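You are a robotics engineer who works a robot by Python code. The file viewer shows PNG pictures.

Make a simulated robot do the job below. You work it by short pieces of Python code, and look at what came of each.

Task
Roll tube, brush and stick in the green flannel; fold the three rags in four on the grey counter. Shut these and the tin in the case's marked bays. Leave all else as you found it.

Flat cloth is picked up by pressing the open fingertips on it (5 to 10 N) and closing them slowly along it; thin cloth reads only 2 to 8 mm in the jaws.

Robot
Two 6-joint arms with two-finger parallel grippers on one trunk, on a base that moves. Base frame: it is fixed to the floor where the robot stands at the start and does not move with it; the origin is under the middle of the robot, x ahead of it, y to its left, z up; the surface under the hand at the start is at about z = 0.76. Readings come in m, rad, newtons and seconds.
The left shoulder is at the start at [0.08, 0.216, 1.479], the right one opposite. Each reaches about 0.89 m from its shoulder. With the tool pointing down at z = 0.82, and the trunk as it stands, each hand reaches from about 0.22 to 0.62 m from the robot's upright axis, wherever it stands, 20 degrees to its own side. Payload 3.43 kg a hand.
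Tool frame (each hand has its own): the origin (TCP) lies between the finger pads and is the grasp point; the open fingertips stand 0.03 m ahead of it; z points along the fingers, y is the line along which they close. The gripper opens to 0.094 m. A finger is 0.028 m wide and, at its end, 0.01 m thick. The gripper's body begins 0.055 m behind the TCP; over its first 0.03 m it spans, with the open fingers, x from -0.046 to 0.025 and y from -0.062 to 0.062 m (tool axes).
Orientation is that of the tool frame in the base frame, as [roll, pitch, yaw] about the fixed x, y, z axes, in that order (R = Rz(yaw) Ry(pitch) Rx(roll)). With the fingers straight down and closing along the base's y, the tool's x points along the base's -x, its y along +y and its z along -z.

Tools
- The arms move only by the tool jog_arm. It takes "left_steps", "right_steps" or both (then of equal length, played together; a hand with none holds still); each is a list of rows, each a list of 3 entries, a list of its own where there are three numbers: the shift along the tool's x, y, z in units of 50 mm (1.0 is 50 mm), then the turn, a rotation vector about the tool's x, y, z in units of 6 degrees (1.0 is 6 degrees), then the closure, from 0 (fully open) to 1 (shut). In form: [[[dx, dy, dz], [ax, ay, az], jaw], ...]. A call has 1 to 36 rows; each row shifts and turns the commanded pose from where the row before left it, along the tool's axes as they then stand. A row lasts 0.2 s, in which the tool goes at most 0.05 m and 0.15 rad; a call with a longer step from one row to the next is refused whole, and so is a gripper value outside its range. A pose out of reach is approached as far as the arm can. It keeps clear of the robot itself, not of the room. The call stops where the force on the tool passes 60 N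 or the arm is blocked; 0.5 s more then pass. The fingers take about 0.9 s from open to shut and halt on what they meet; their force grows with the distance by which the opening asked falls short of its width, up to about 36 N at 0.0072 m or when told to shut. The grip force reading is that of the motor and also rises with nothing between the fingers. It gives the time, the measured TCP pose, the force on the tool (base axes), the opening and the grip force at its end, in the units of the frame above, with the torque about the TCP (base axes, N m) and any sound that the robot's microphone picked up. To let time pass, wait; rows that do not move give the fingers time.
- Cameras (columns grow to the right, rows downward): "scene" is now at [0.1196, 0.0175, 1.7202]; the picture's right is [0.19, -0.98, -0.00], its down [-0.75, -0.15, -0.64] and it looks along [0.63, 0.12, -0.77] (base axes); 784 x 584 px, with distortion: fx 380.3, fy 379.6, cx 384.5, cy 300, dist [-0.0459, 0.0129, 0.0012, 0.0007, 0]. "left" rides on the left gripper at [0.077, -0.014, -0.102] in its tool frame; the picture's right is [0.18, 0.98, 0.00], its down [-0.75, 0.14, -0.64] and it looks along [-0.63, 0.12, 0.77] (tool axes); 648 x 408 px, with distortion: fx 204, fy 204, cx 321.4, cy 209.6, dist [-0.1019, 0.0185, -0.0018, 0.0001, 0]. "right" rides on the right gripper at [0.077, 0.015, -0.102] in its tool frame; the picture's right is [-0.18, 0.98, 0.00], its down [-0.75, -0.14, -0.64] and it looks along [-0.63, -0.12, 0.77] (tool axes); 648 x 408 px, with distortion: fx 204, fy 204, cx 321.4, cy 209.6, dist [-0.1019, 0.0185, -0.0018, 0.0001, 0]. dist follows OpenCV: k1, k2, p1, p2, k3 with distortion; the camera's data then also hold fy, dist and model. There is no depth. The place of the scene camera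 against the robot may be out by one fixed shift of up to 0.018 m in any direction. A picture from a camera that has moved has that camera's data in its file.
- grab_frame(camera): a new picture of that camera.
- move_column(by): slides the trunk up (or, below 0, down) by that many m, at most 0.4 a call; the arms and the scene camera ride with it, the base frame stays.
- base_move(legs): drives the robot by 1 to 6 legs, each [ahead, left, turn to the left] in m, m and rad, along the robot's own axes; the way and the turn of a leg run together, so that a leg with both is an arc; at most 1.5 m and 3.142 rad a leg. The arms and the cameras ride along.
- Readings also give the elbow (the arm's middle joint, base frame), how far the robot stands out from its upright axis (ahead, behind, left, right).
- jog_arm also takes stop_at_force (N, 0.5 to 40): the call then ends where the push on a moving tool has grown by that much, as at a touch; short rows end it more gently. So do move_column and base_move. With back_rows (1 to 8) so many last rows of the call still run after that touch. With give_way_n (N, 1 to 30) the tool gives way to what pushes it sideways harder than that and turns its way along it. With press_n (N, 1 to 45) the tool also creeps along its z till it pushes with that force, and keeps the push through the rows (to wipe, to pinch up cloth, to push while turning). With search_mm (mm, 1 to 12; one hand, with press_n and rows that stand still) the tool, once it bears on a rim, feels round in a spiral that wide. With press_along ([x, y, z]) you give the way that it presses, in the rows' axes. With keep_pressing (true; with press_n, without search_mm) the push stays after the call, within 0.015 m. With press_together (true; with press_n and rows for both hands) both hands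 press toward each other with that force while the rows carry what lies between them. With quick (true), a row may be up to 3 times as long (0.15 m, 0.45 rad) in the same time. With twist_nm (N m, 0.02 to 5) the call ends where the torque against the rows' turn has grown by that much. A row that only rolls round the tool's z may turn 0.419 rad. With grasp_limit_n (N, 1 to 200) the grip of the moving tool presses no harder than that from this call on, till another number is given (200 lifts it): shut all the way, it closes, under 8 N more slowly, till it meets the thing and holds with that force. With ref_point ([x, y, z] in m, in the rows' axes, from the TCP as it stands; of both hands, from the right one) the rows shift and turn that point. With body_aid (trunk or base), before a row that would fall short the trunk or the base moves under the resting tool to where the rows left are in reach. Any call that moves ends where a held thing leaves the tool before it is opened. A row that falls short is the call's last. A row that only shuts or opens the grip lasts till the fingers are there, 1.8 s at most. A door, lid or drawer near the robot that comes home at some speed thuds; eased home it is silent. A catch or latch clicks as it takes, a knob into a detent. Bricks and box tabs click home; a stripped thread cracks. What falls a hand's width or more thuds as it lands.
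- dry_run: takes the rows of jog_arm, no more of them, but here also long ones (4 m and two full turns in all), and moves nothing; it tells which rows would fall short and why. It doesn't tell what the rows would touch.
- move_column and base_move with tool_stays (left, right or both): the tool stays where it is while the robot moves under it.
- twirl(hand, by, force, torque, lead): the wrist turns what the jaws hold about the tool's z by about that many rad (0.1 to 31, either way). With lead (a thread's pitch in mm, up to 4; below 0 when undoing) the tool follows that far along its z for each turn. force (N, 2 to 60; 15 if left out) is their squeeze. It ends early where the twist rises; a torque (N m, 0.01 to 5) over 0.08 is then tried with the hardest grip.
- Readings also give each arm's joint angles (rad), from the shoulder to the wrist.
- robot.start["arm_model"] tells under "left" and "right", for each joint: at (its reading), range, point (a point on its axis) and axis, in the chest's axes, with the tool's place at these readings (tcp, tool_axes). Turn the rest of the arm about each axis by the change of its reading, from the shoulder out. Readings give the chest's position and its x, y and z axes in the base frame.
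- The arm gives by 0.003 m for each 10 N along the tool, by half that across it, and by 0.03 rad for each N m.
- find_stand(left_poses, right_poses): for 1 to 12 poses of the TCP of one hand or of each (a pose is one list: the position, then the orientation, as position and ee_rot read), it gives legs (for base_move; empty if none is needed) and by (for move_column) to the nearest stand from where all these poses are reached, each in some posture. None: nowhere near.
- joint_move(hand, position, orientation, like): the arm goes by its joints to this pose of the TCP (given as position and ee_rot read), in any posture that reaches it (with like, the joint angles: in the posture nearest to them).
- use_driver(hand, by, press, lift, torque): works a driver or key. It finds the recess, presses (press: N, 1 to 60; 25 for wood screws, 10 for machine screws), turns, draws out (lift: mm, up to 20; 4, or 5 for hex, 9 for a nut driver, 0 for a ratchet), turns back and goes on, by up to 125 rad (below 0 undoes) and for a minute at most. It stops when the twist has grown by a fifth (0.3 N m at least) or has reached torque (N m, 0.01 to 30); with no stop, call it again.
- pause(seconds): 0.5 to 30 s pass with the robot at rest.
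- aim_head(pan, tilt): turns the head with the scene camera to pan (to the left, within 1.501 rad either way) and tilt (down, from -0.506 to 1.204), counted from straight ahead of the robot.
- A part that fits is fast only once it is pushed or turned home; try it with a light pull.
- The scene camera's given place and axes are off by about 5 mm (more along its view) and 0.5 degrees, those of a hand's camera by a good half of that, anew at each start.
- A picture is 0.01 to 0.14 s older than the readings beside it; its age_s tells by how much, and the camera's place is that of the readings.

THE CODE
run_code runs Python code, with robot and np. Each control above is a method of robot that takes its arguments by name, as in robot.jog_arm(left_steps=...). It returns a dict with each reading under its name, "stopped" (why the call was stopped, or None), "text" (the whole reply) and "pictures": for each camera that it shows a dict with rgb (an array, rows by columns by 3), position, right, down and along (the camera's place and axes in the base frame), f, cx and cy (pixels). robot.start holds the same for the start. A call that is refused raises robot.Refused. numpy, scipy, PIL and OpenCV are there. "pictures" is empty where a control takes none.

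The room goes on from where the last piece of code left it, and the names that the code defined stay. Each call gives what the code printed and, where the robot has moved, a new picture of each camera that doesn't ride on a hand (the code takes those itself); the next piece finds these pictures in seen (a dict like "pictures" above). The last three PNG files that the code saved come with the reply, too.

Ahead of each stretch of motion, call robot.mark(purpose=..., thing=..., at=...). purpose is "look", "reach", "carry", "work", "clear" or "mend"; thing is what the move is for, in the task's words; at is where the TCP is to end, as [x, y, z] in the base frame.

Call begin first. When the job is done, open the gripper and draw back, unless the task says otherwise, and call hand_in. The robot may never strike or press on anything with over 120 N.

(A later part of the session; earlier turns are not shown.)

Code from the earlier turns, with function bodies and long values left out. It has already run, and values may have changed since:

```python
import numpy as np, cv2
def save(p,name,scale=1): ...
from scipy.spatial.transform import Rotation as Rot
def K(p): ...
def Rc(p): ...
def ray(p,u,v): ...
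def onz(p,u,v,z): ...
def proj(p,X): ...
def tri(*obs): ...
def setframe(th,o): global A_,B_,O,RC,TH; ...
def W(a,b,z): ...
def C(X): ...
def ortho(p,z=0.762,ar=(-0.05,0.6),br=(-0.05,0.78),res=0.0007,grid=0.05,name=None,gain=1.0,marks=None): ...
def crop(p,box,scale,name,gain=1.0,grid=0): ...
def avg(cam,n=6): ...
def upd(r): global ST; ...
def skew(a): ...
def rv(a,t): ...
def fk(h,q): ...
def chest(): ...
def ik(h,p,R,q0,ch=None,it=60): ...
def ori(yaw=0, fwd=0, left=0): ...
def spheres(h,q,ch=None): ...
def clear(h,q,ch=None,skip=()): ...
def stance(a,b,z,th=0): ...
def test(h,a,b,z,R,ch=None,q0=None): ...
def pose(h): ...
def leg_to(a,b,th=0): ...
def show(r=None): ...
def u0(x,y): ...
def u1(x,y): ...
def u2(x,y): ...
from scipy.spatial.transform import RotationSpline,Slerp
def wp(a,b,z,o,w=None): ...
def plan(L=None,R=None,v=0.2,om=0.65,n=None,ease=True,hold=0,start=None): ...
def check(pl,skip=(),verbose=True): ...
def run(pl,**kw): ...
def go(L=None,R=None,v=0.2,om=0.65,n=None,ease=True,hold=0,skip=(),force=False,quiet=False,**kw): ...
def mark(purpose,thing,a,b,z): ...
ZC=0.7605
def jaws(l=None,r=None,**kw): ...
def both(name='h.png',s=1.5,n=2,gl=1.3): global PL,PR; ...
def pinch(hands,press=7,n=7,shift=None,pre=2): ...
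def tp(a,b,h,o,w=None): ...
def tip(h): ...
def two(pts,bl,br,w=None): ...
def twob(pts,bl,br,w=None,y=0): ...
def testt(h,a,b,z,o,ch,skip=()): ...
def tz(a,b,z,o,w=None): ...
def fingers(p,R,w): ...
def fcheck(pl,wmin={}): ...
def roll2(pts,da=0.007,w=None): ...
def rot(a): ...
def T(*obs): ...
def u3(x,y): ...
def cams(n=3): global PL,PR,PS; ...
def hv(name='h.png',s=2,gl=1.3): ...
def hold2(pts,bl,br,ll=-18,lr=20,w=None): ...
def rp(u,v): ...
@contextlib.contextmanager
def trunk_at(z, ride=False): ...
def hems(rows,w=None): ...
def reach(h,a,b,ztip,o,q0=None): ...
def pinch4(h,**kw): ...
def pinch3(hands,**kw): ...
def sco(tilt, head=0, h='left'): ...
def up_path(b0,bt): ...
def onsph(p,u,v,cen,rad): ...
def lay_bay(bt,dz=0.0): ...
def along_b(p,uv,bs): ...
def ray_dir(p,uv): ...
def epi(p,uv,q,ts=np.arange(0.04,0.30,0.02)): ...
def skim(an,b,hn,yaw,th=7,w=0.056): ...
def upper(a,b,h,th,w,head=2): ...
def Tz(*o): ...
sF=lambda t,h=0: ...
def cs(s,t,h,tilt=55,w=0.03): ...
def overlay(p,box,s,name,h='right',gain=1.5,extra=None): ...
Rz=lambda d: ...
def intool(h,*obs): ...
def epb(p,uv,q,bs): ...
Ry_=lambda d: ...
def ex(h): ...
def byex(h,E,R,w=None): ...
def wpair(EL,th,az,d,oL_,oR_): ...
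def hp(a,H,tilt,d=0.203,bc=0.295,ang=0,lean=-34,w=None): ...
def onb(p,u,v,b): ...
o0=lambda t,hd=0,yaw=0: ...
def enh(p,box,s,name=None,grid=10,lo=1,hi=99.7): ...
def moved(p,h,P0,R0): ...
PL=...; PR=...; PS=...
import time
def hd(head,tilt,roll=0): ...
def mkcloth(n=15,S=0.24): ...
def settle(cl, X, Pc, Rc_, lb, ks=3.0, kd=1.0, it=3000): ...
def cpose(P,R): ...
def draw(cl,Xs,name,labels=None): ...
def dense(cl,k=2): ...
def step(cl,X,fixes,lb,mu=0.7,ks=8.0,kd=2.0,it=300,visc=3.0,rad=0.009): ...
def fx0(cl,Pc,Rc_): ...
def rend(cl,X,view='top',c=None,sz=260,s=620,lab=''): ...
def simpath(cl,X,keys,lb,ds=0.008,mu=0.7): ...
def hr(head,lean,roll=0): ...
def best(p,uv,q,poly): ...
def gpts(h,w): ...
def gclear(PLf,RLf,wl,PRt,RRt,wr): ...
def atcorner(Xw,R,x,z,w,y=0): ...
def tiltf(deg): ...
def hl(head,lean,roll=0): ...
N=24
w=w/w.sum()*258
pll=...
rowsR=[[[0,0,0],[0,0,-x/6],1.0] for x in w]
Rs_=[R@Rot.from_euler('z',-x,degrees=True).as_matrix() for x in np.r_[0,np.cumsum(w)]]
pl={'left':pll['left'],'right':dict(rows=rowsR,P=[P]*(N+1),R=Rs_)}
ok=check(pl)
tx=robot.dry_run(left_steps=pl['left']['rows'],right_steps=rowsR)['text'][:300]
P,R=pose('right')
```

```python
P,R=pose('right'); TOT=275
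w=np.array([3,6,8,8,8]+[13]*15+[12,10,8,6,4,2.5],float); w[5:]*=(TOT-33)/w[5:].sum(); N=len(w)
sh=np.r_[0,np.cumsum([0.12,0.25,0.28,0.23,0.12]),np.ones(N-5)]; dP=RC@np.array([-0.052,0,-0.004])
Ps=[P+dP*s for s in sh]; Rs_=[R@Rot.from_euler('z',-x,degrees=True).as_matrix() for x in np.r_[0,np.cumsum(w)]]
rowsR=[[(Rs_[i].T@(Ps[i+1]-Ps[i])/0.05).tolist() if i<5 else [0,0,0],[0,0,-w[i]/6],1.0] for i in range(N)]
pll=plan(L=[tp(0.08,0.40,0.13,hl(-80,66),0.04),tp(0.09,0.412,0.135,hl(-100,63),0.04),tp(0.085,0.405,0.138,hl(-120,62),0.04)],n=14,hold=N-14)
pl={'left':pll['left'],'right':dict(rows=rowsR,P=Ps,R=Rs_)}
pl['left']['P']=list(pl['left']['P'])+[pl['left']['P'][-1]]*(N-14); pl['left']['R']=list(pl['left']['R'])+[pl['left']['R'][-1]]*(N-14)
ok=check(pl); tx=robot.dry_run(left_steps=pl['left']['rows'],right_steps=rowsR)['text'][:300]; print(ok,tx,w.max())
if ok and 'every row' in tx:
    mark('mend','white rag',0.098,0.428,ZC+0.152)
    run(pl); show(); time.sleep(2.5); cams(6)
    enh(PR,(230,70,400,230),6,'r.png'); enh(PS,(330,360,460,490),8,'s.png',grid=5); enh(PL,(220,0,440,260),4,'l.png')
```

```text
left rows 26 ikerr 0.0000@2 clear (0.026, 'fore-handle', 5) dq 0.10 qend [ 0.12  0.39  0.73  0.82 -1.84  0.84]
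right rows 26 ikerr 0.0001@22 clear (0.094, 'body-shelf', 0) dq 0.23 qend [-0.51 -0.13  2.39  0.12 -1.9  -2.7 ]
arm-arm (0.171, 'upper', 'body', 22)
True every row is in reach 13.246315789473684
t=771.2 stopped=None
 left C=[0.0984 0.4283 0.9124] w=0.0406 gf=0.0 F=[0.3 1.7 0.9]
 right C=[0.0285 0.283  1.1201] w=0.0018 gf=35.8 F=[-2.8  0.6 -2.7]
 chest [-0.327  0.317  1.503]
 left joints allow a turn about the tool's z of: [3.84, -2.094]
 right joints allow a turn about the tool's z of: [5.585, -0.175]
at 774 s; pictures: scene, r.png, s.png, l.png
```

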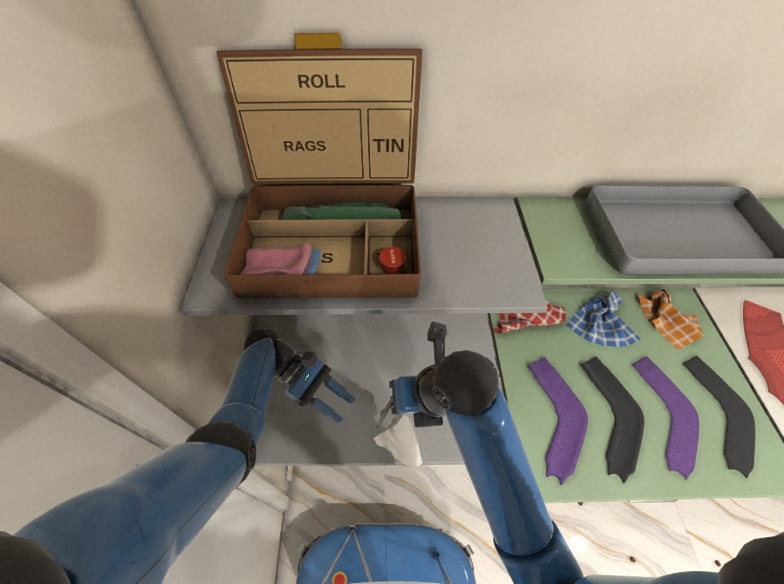

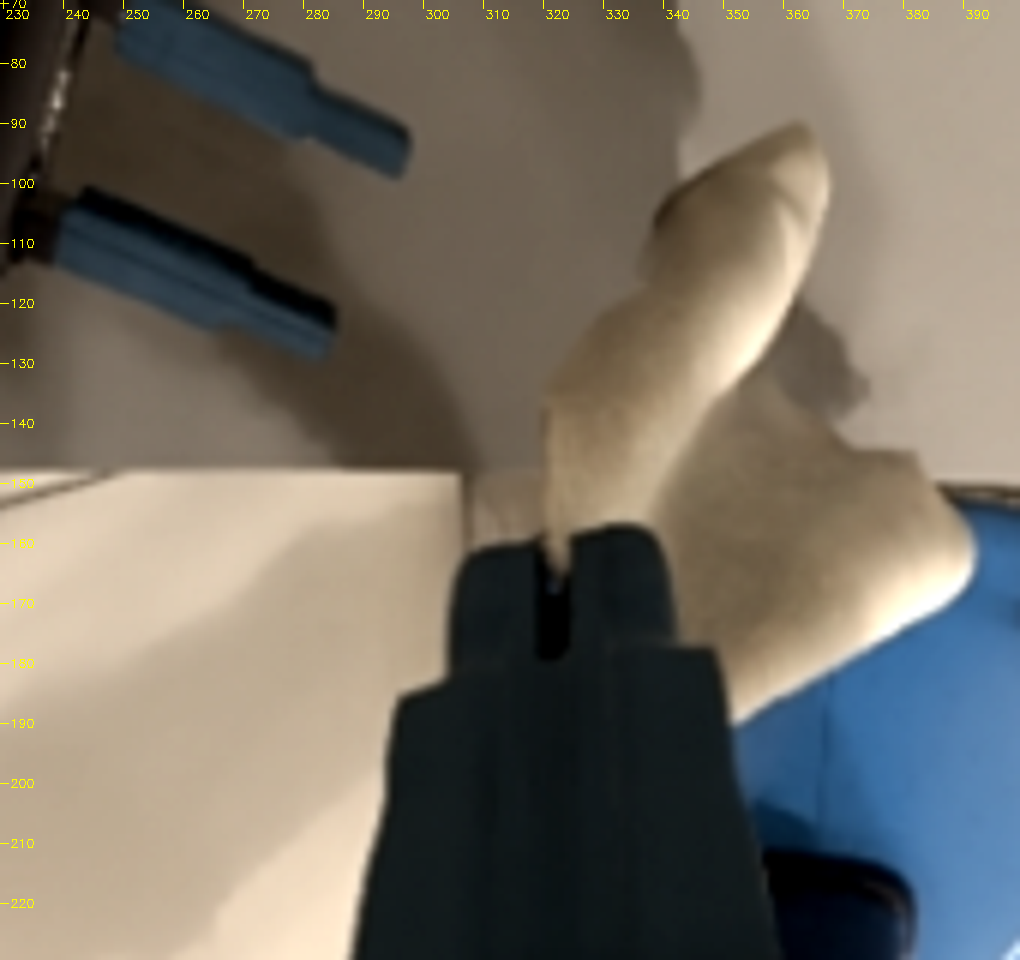

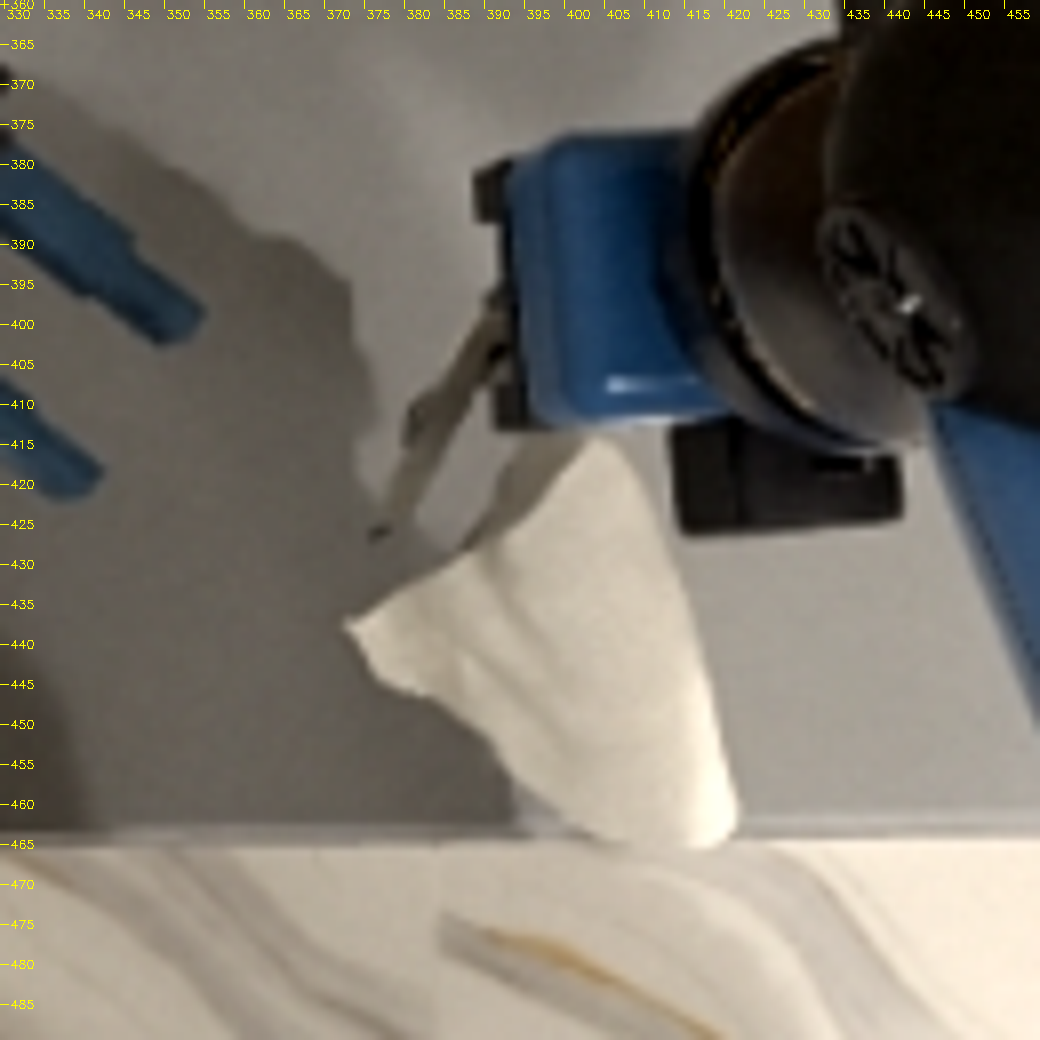

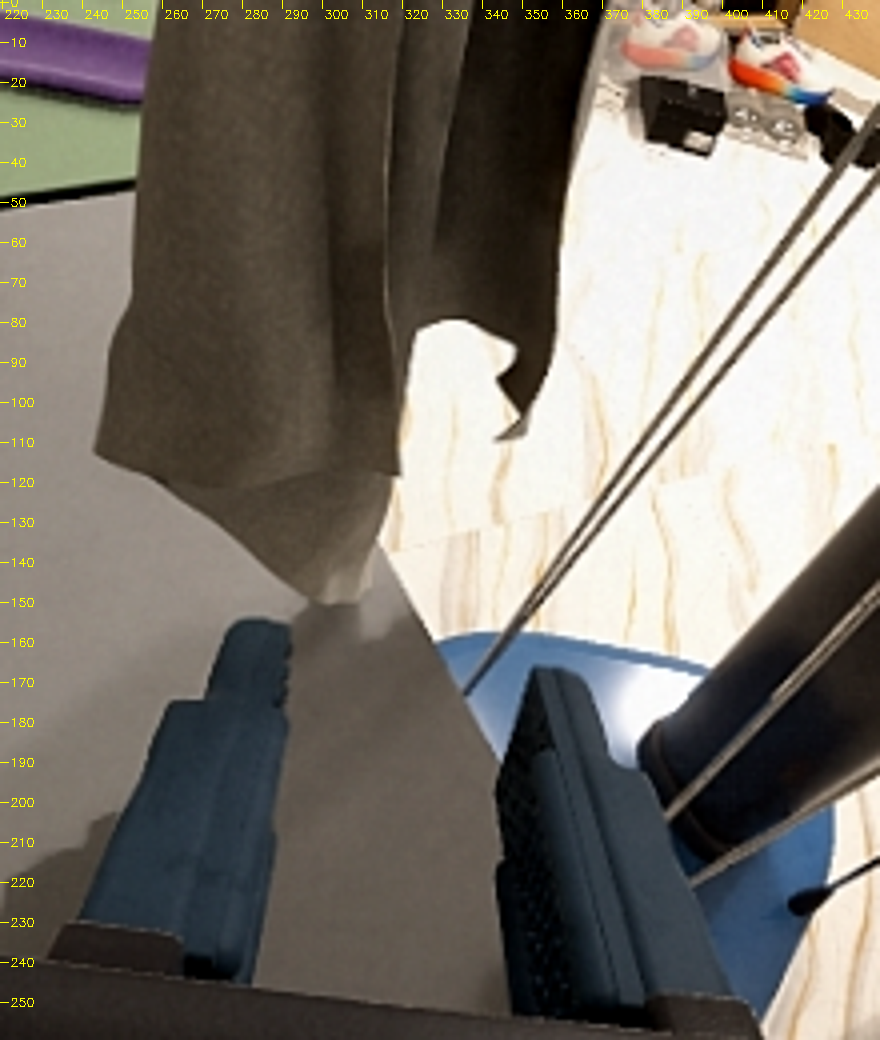

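```python
cams(8); enh(PL,(315,40,380,125),11,'l.png',grid=5); enh(PS,(365,410,410,460),18,'s.png',grid=5)
for uv in((343,109),(350,108),(352,102)): print(uv,T((PL,*uv),(PS,372.5,437.5)))
print('D',T((PL,319,118),(PS,376,426),(PR,320,136)))
hemS=[(372.5,437.5),(380,432),(388,428),(396,423),(404,414)]
for uv in((355,97),(358,80),(360,50),(366,20),(370,3)): print('hem',uv,best(PL,uv,PS,hemS))
lowS=[(372.5,437.5),(376,444),(384,447),(391,452),(395,460),(405,465),(420,464)]
for uv in((344,94),(348,87),(335,79)): print('low',uv,best(PL,uv,PS,lowS))
```

```text
(343, 109) (array([0.026, 0.34 , 0.128]), [0.0037, 0.0037])
(350, 108) (array([0.023, 0.342, 0.132]), [0.001, 0.001])
(352, 102) (array([0.022, 0.342, 0.138]), [0.0017, 0.0017])
D (array([0.05 , 0.344, 0.131]), [0.0072, 0.0083, 0.011])
hem (355, 97) (array([0.021, 0.34 , 0.143]), np.float64(0.1))
hem (358, 80) (array([0.021, 0.335, 0.157]), np.float64(0.1))
hem (360, 50) (array([0.021, 0.326, 0.178]), np.float64(0.1))
hem (366, 20) (array([0.019, 0.319, 0.197]), np.float64(0.1))
hem (370, 3) (array([0.018, 0.316, 0.206]), np.float64(0.1))
low (344, 94) (array([-0.023,  0.268,  0.081]), np.float64(0.0))
low (348, 87) (array([-0.026,  0.269,  0.092]), np.float64(0.1))
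low (335, 79) (array([-0.022,  0.24 ,  0.084]), np.float64(0.1))
at 774 s; pictures: l.png, s.png
```

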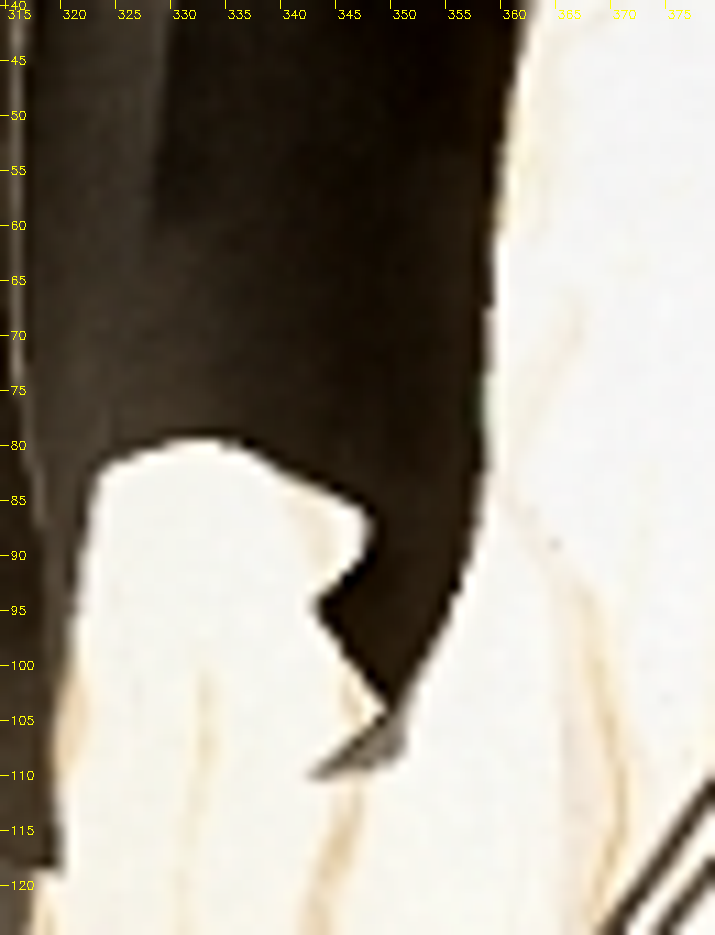

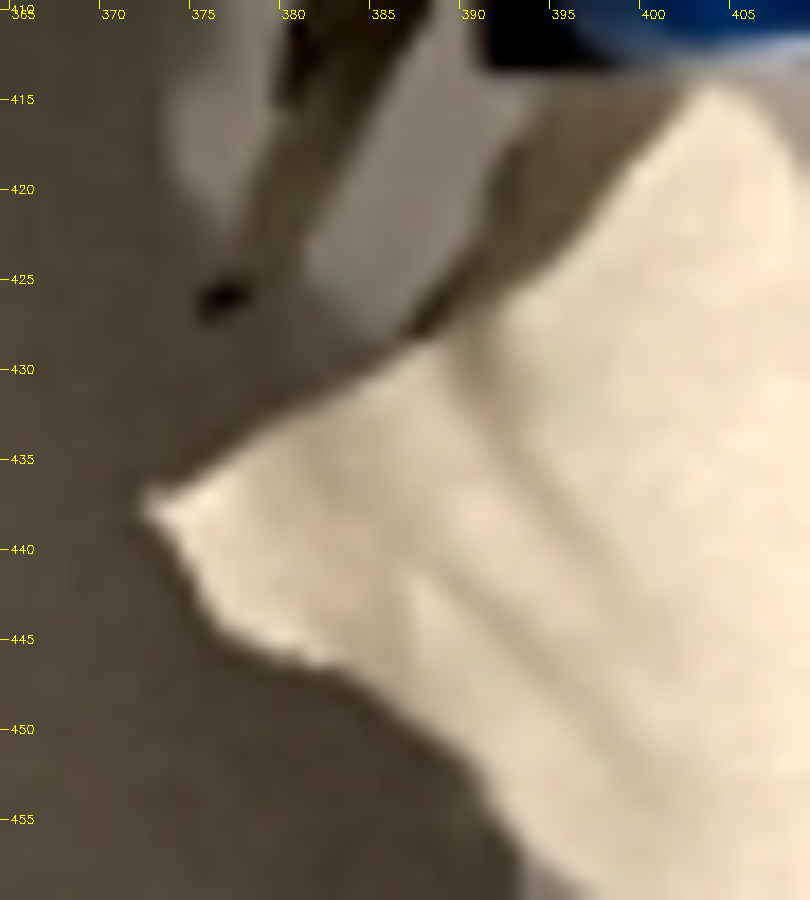

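```python
Dp,e=T((PL,319,118.5),(PS,376,426.5)); print('D',Dp,e)
Bw=W(0.023,0.342,ZC+0.132)
for head in(-105,-112,-120):
  for lean in(70,):
    Rl=hl(head,lean); t=atcorner(Bw,Rl,-0.006,0.011,0.022)
    f=lambda X:(Rl.T@(W(X[0],X[1],ZC+X[2])-t[0])).round(3)
    print(head,lean,'D',f(Dp),'hem',f((0.021,0.335,0.157)),f((0.021,0.326,0.178)),'low',f((-0.023,0.268,0.085)),f(C(onz(PS,376,444,ZC+0.12))-[0,0,ZC]))
Rl=hl(-110,70); t=atcorner(Bw,Rl,-0.006,0.045,0.024); mark('reach','white rag',*C(t[0]))
pl=plan(L=[tp(0.055,0.39,0.14,hl(-114,66),0.028),t],v=0.08,om=0.4,hold=1); ok=check(pl); tx=robot.dry_run(left_steps=pl['left']['rows'])['text'][:300]; print(ok,tx)
if ok and 'every row' in tx:
    run(pl); cams(6); overlay(PL,(250,60,400,240),5,'l.png',h='left',gain=1.3); enh(PS,(335,395,415,465),12,'s.png',grid=5); enh(PR,(260,100,360,200),8,'r.png')
```

```text
D [0.051 0.335 0.119] [0.0009, 0.0009]
-105 70 D [-0.018 -0.029  0.015] hem [0.02  0.    0.009] [ 0.043 -0.002  0.01 ] low [-0.022  0.025  0.105] [-0.014  0.009  0.024]
-112 70 D [-0.02  -0.029  0.012] hem [ 0.02  -0.001  0.009] [ 0.043 -0.004  0.01 ] low [-0.021  0.015  0.108] [-0.014  0.008  0.025]
-120 70 D [-0.021 -0.028  0.008] hem [ 0.02  -0.002  0.009] [ 0.042 -0.006  0.009] low [-0.02   0.003  0.109] [-0.013  0.006  0.026]
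left rows 8 ikerr 0.0001@7 clear (0.041, 'fore-shelf', 0) dq 0.08 qend [ 0.08  0.11  1.04  1.07 -1.79  1.02]
arm-arm (0.175, 'upper', 'body', 0)
True every row is in reach
at 776 s; pictures: scene, l.png, s.png, r.png
```

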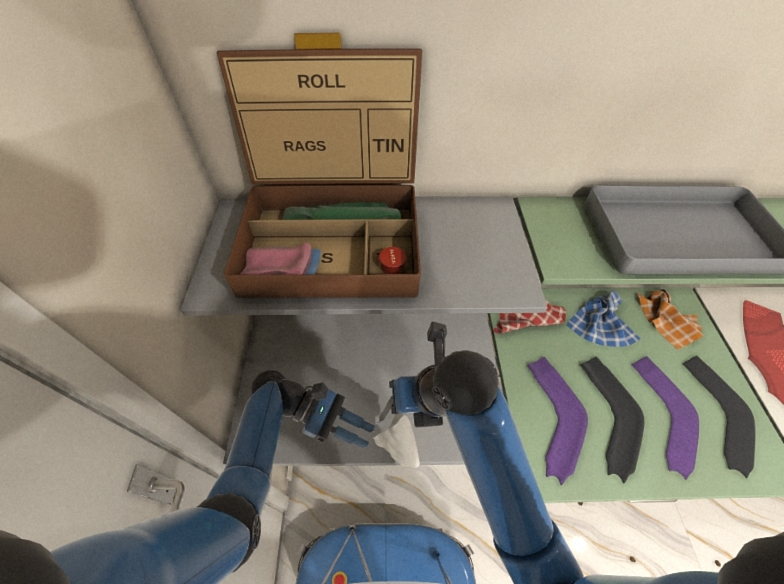

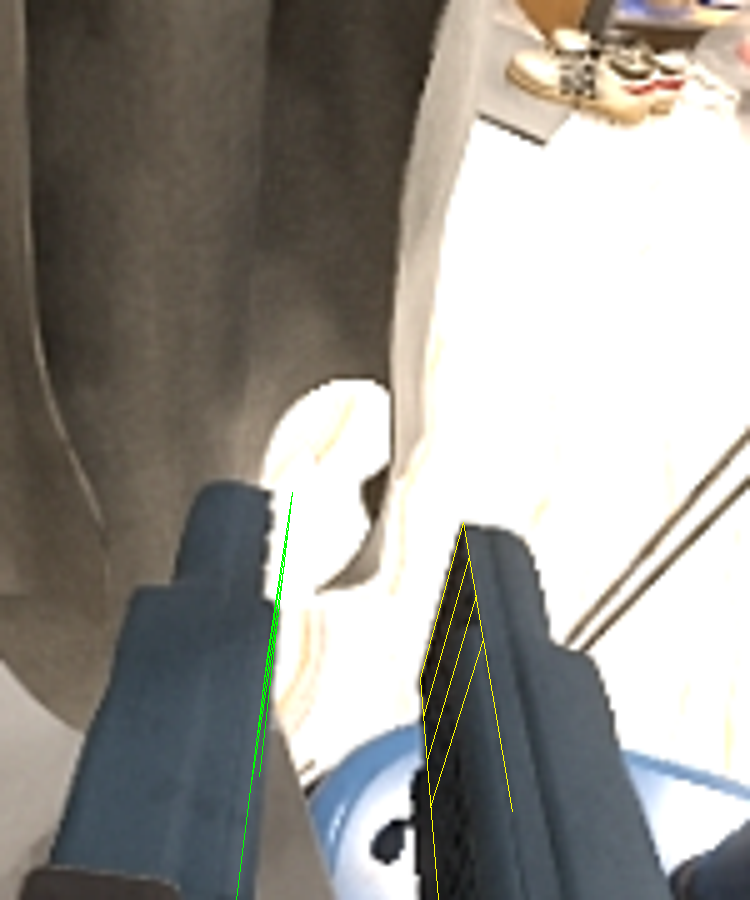

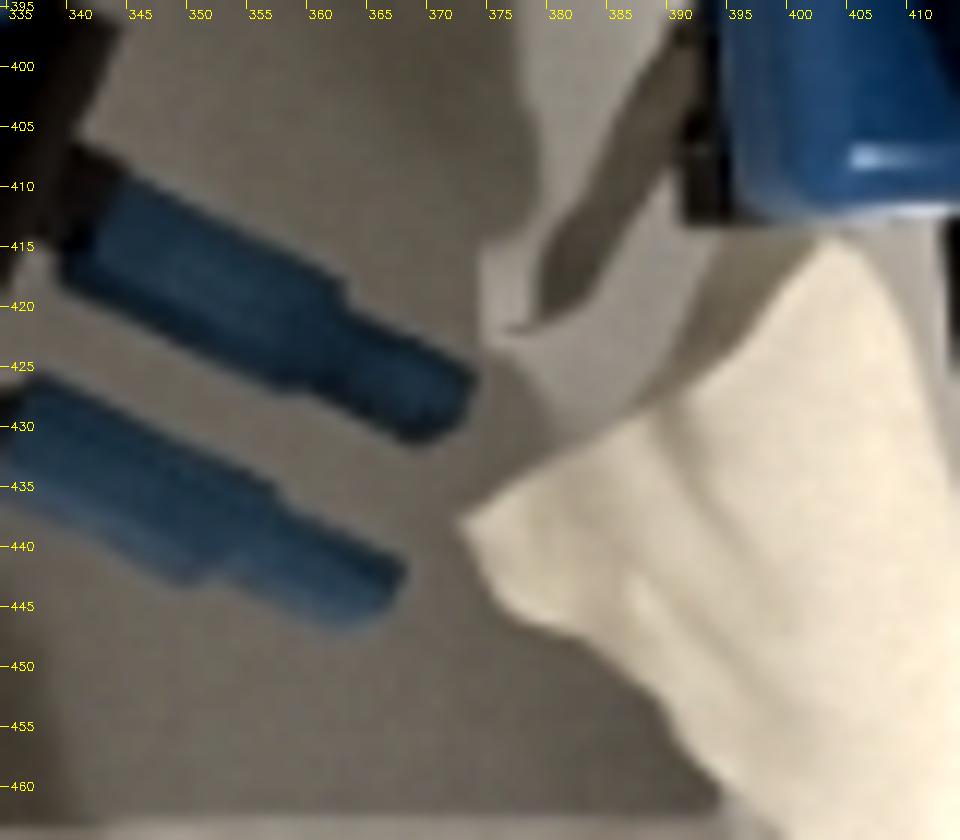

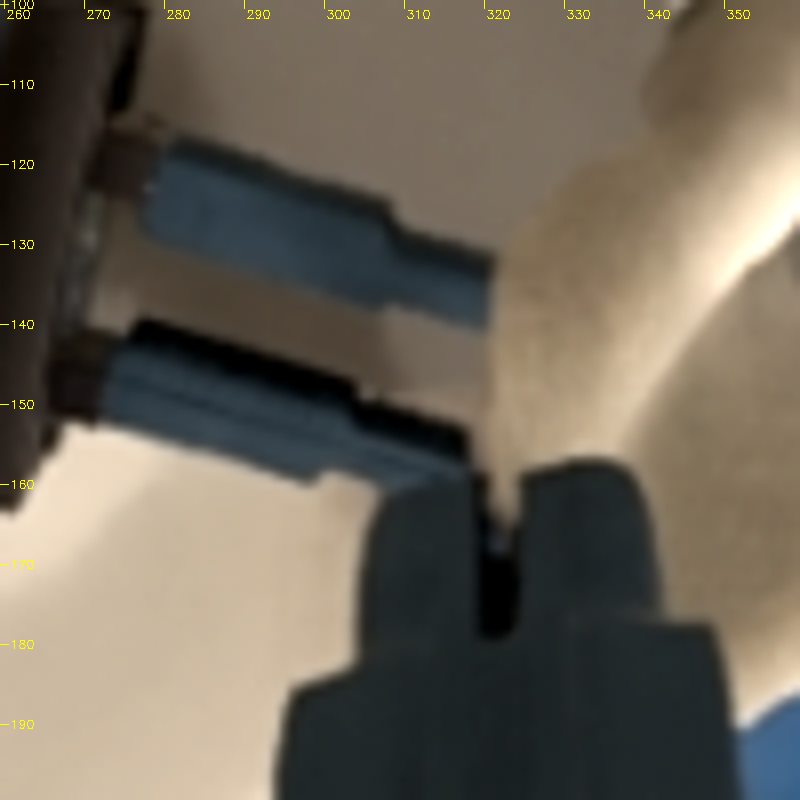

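```python
q1=intool('left',(PL,313,178),(PS,372.5,437.5)); q2=intool('left',(PL,325,176),(PS,372.5,438)); print(q1,q2)
P,R=pose('left'); Bt=(q1[0]+q2[0])/2; dP=Bt-np.array([-0.006,-0.001,0.011]); print(dP)
go(L=[(P+R@dP,R,0.024)],v=0.05,hold=1,quiet=True); cams(6)
overlay(PL,(260,100,390,240),6,'l.png',h='left',gain=1.1); enh(PS,(345,405,405,460),16,'s.png',grid=5)
```

```text
(array([-0.0114, -0.0034,  0.0451]), array([0.026, 0.342, 0.127]), [0.002, 0.002]) (array([-0.0049,  0.0026,  0.043 ]), array([0.02 , 0.344, 0.133]), [0.0013, 0.0013])
[-0.00215  0.0006   0.03305]
at 778 s; pictures: scene, l.png, s.png
```

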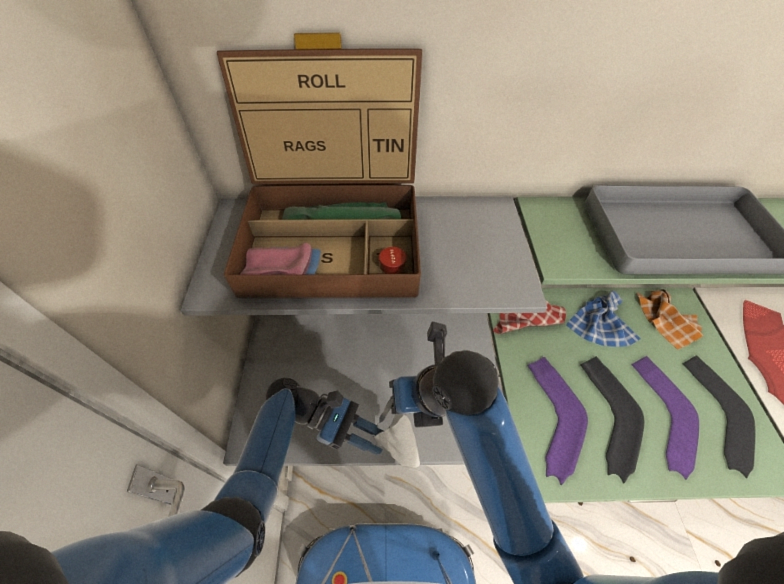

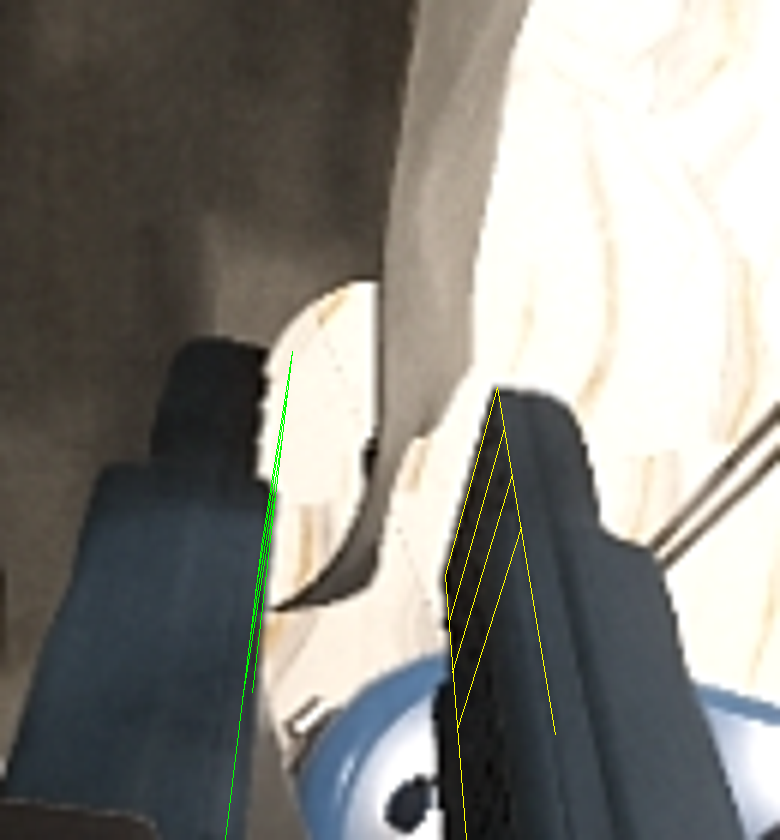

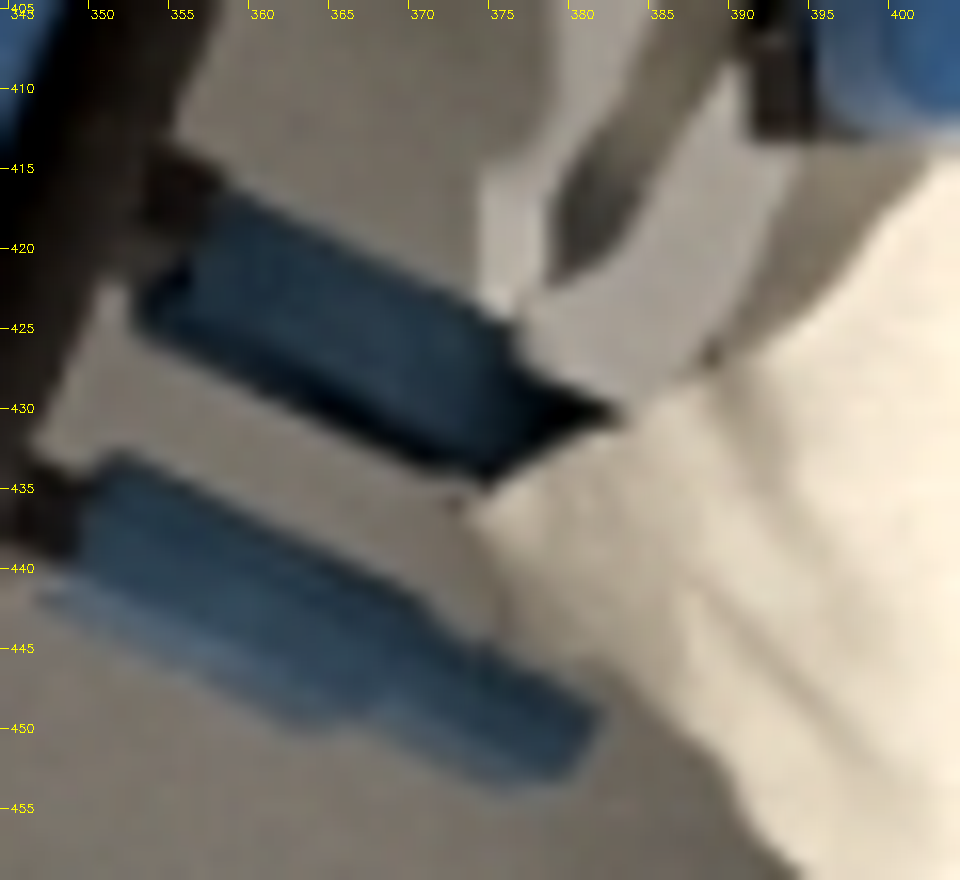

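```python
mark('work','white rag',*C(pose('left')[0]))
jaws(l=0.0); show()
eL=np.array([0.014,0,0.010]); eR=np.array([-0.014,0,0.018])
print(ex('left'),ex('right'),np.linalg.norm(ex('left')-ex('right')))
def hp(a,H,tilt,d=0.203,bc=0.295,ang=0,lean=-4,rlean=12,w=None):
    t=np.radians(ang); u=np.array([-np.sin(t),np.cos(t),0]); c=np.array([a,bc,H])
    return byex('left',c+u*d/2,Rz(ang)@tiltf(tilt)@ori(90,0,lean),w),byex('right',c-u*d/2,Rz(ang)@tiltf(tilt)@ori(90,0,rlean),w)
Lf,Rf=hp(0.045,0.275,10,d=0.19)
Rr=pose('right')[1]; sl=Slerp([0,1],Rot.from_matrix([Rr,Rf[1]]))
Ls=[byex('left',[0.024,0.375,0.165],hl(-102,54)),byex('left',[0.03,0.405,0.215],tiltf(4)@hl(-95,32)),byex('left',[0.04,0.402,0.255],tiltf(8)@hl(-91,14)),Lf]
Rs=[byex('right',[0.025,0.285,0.325],sl(0.28).as_matrix()),byex('right',[0.03,0.25,0.305],sl(0.58).as_matrix()),byex('right',[0.04,0.22,0.287],sl(0.85).as_matrix()),Rf]
pl=plan(L=Ls,R=Rs,v=0.12,om=0.55,hold=2); print(check(pl),robot.dry_run(left_steps=pl['left']['rows'],right_steps=pl['right']['rows'])['text'][:300])
print([round(float(np.linalg.norm(a+b@eL-c-e@eR)),3) for a,b,c,e in zip(pl['left']['P'],pl['left']['R'],pl['right']['P'],pl['right']['R'])])
cams(4); overlay(PL,(260,60,390,240),5,'l.png',h='left',gain=1.1)
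```

```text
t=778.8 stopped=None
 left C=[0.0254 0.3505 0.9005] w=0.0018 gf=35.3 F=[ 1.6 -0.   0.7]
 right C=[0.0284 0.2829 1.1201] w=0.0018 gf=36.3 F=[-1.4  1.1 -1.9]
 chest [-0.327  0.317  1.503]
 left joints allow a turn about the tool's z of: [4.014, -1.92]
[0.02049291 0.33718106 0.14978184] [0.01950723 0.28667958 0.3389299 ] 0.19577629766273963
left rows 19 ikerr 0.0000@2 clear (0.071, 'fore-handle', 4) dq 0.11 qend [-0.42 -0.16  2.19 -0.01 -1.84  1.98]
right rows 19 ikerr 0.0000@1 clear (0.103, 'body-shelf', 16) dq 0.10 qend [-0.15 -0.22  2.25  0.19 -1.82 -1.37]
arm-arm (0.097, 'cam', 'body', 17)
True every row is in reach
[0.196, 0.195, 0.193, 0.19, 0.187, 0.183, 0.18, 0.178, 0.178, 0.179, 0.179, 0.179, 0.18, 0.182, 0.186, 0.188, 0.189, 0.19]
at 779 s; pictures: scene, l.png
```

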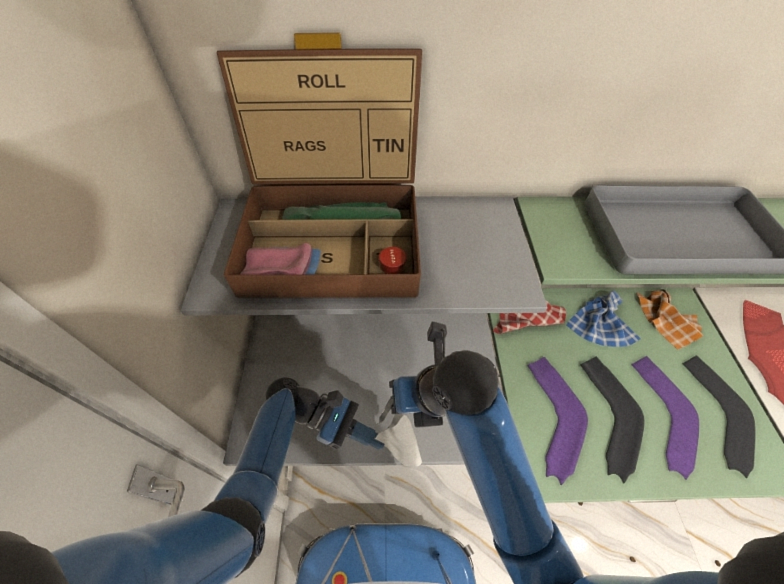

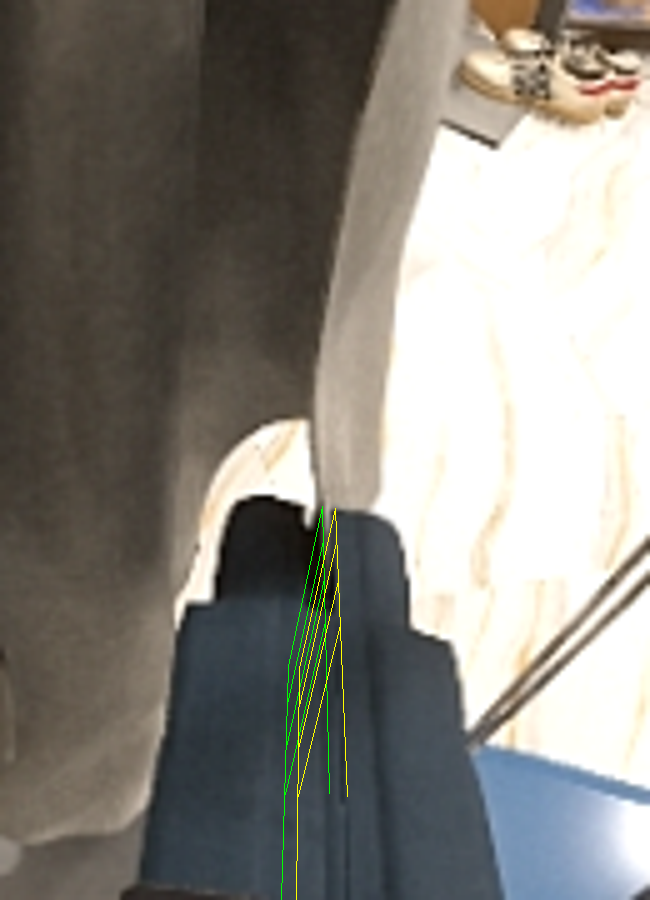

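```python
mark('carry','white rag',*C(Lf[0]))
run(pl); show(); time.sleep(2); cams(4)
hv('h.png',2,1.0); enh(PS,(280,340,500,500),5,'s.png')
```

```text
t=783.0 stopped=None
 left C=[0.0424 0.4054 1.0442] w=0.0018 gf=36.3 F=[-1.   1.9  0.3]
 right C=[0.0428 0.1829 1.0508] w=0.0018 gf=36.4 F=[-0.7 -0.1 -1.7]
 chest [-0.328  0.316  1.503]
 left joints allow a turn about the tool's z of: [4.887, -0.873]
 right joints allow a turn about the tool's z of: [4.363, -1.571]
at 785 s; pictures: scene, h.png, s.png
```

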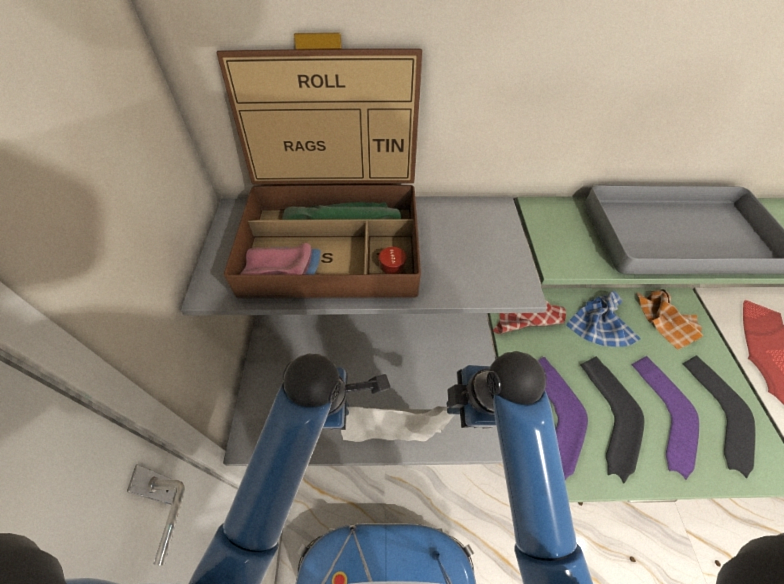

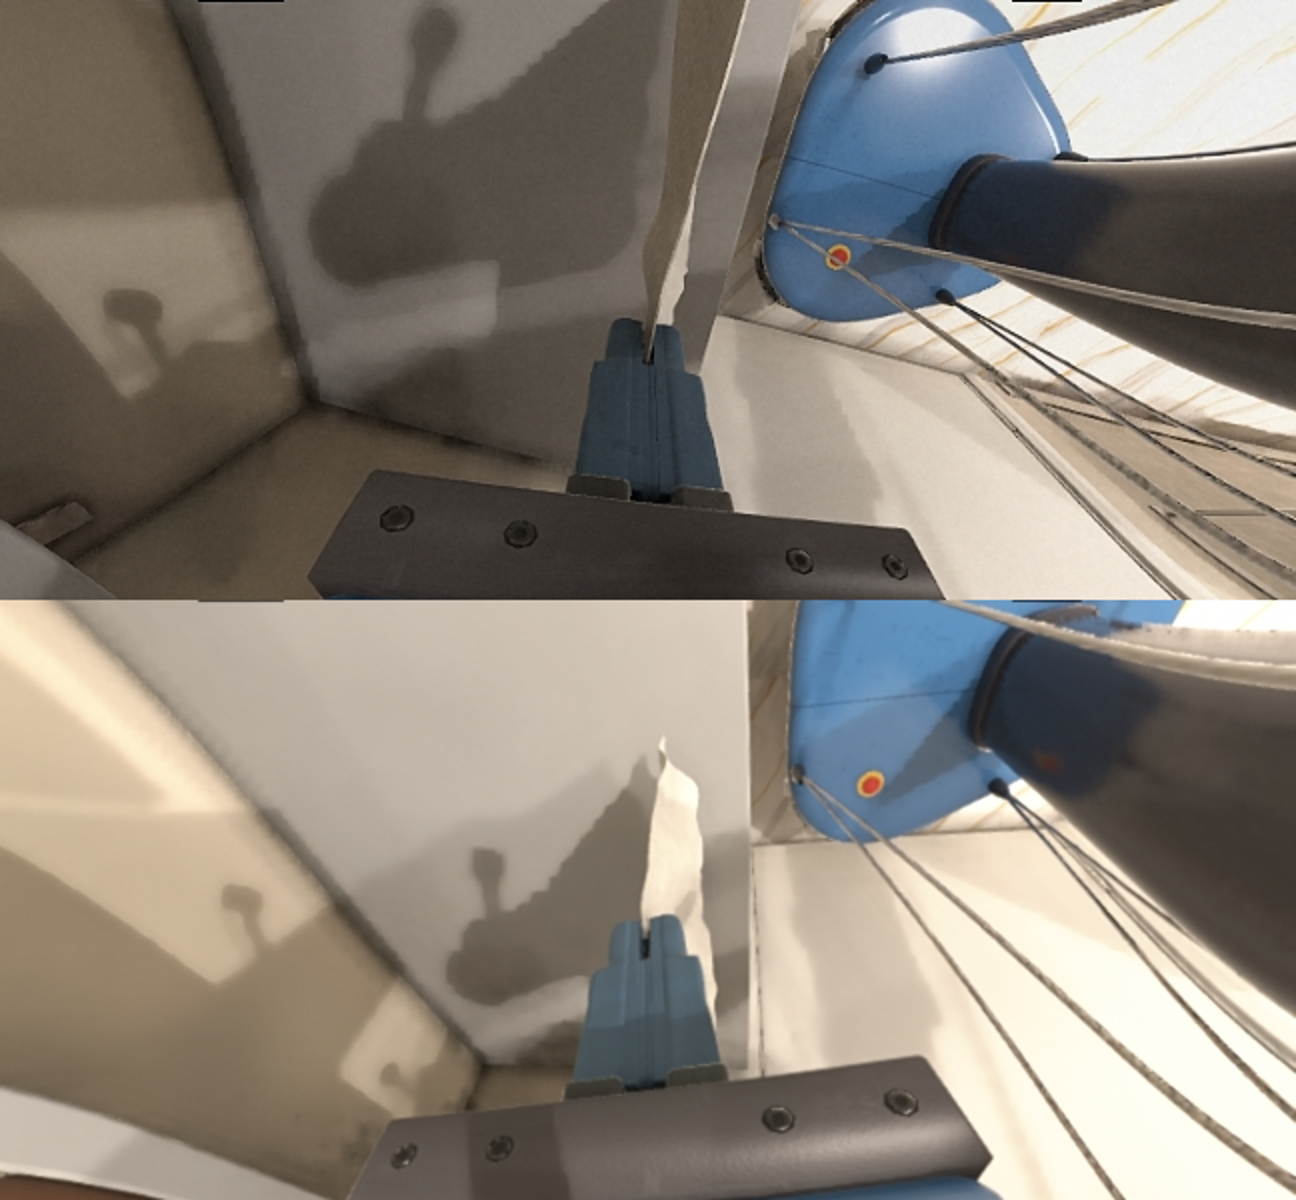

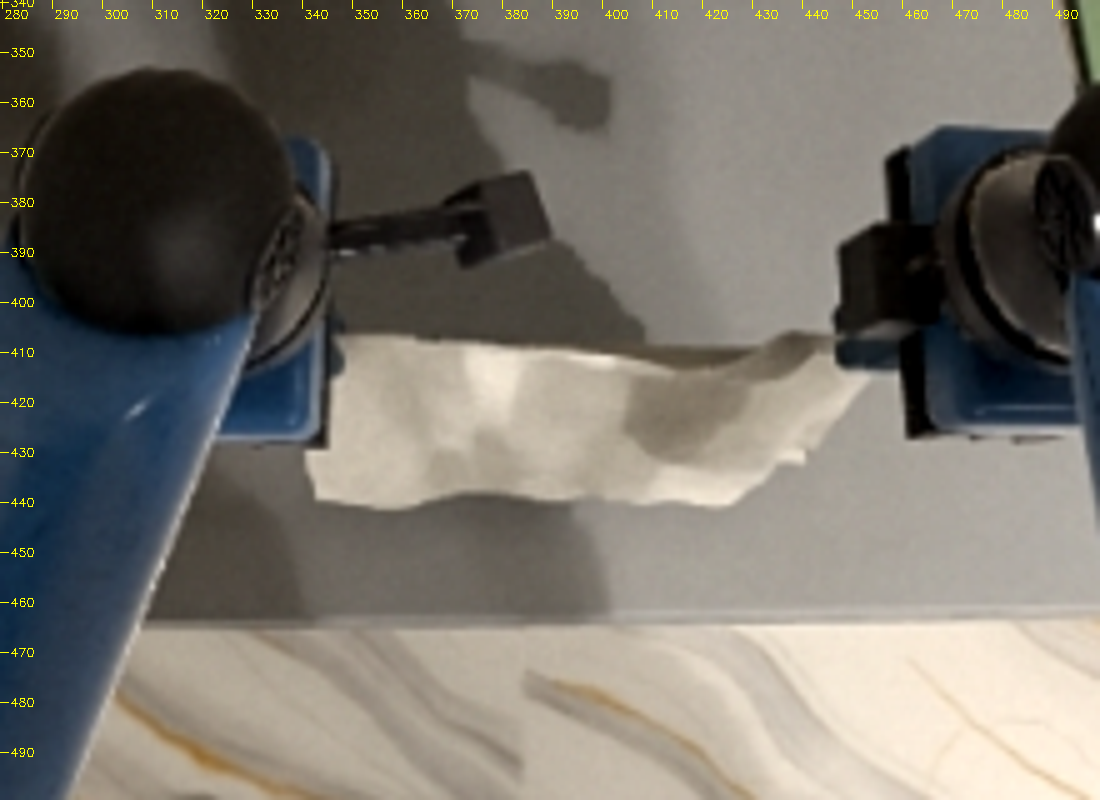

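```python
mark('work','white rag',0.215,0.41,ZC+0.092)
seq=[(0.0,0.273,8,0.195),(-0.034,0.268,7,0.197),(-0.034,0.238,3,0.198),(-0.008,0.203,0,0.198),(0.062,0.153,0,0.198),(0.118,0.108,2,0.198),(0.153,0.084,4,0.198),(0.19,0.085,12,0.198),(0.222,0.083,20,0.198)]
ps=[hp(a,H,t,d=d) for a,H,t,d in seq]
pl=plan(L=[p[0] for p in ps],R=[p[1] for p in ps],v=0.09,hold=1); ok=check(pl); print(len(pl['left']['rows'])); tx=robot.dry_run(left_steps=pl['left']['rows'][:36],right_steps=pl['right']['rows'][:36])['text'][:300]; print(ok,tx)
if ok and 'every row' in tx:
    run(pl); show(); cams(4)
    hv('h.png',2,1.0); ortho(PS,z=ZC+0.002,ar=(-0.05,0.3),br=(0.1,0.5),res=0.0004,name='o.png',gain=1.2)
```

```text
left rows 26 ikerr 0.0000@23 clear (0.028, 'fore-shelf', 22) dq 0.09 qend [-0.27  0.21  1.11 -0.03 -0.97  1.84]
right rows 26 ikerr 0.0000@23 clear (0.027, 'fore-shelf', 22) dq 0.09 qend [-0.09  0.16  1.19  0.21 -1.   -1.6 ]
arm-arm (0.097, 'cam', 'body', 0)
26
True every row is in reach
t=790.1 stopped=None
 left C=[0.2195 0.4087 0.8516] w=0.0018 gf=36.0 F=[-2.8  1.4  1.9]
 right C=[0.2171 0.1786 0.8575] w=0.0018 gf=35.9 F=[-1.6  0.2 -2.1]
 chest [-0.327  0.316  1.503]
 left joints allow a turn about the tool's z of: [4.712, -1.047]
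 right joints allow a turn about the tool's z of: [4.538, -1.396]
at 790 s; pictures: scene, h.png, o.png
```

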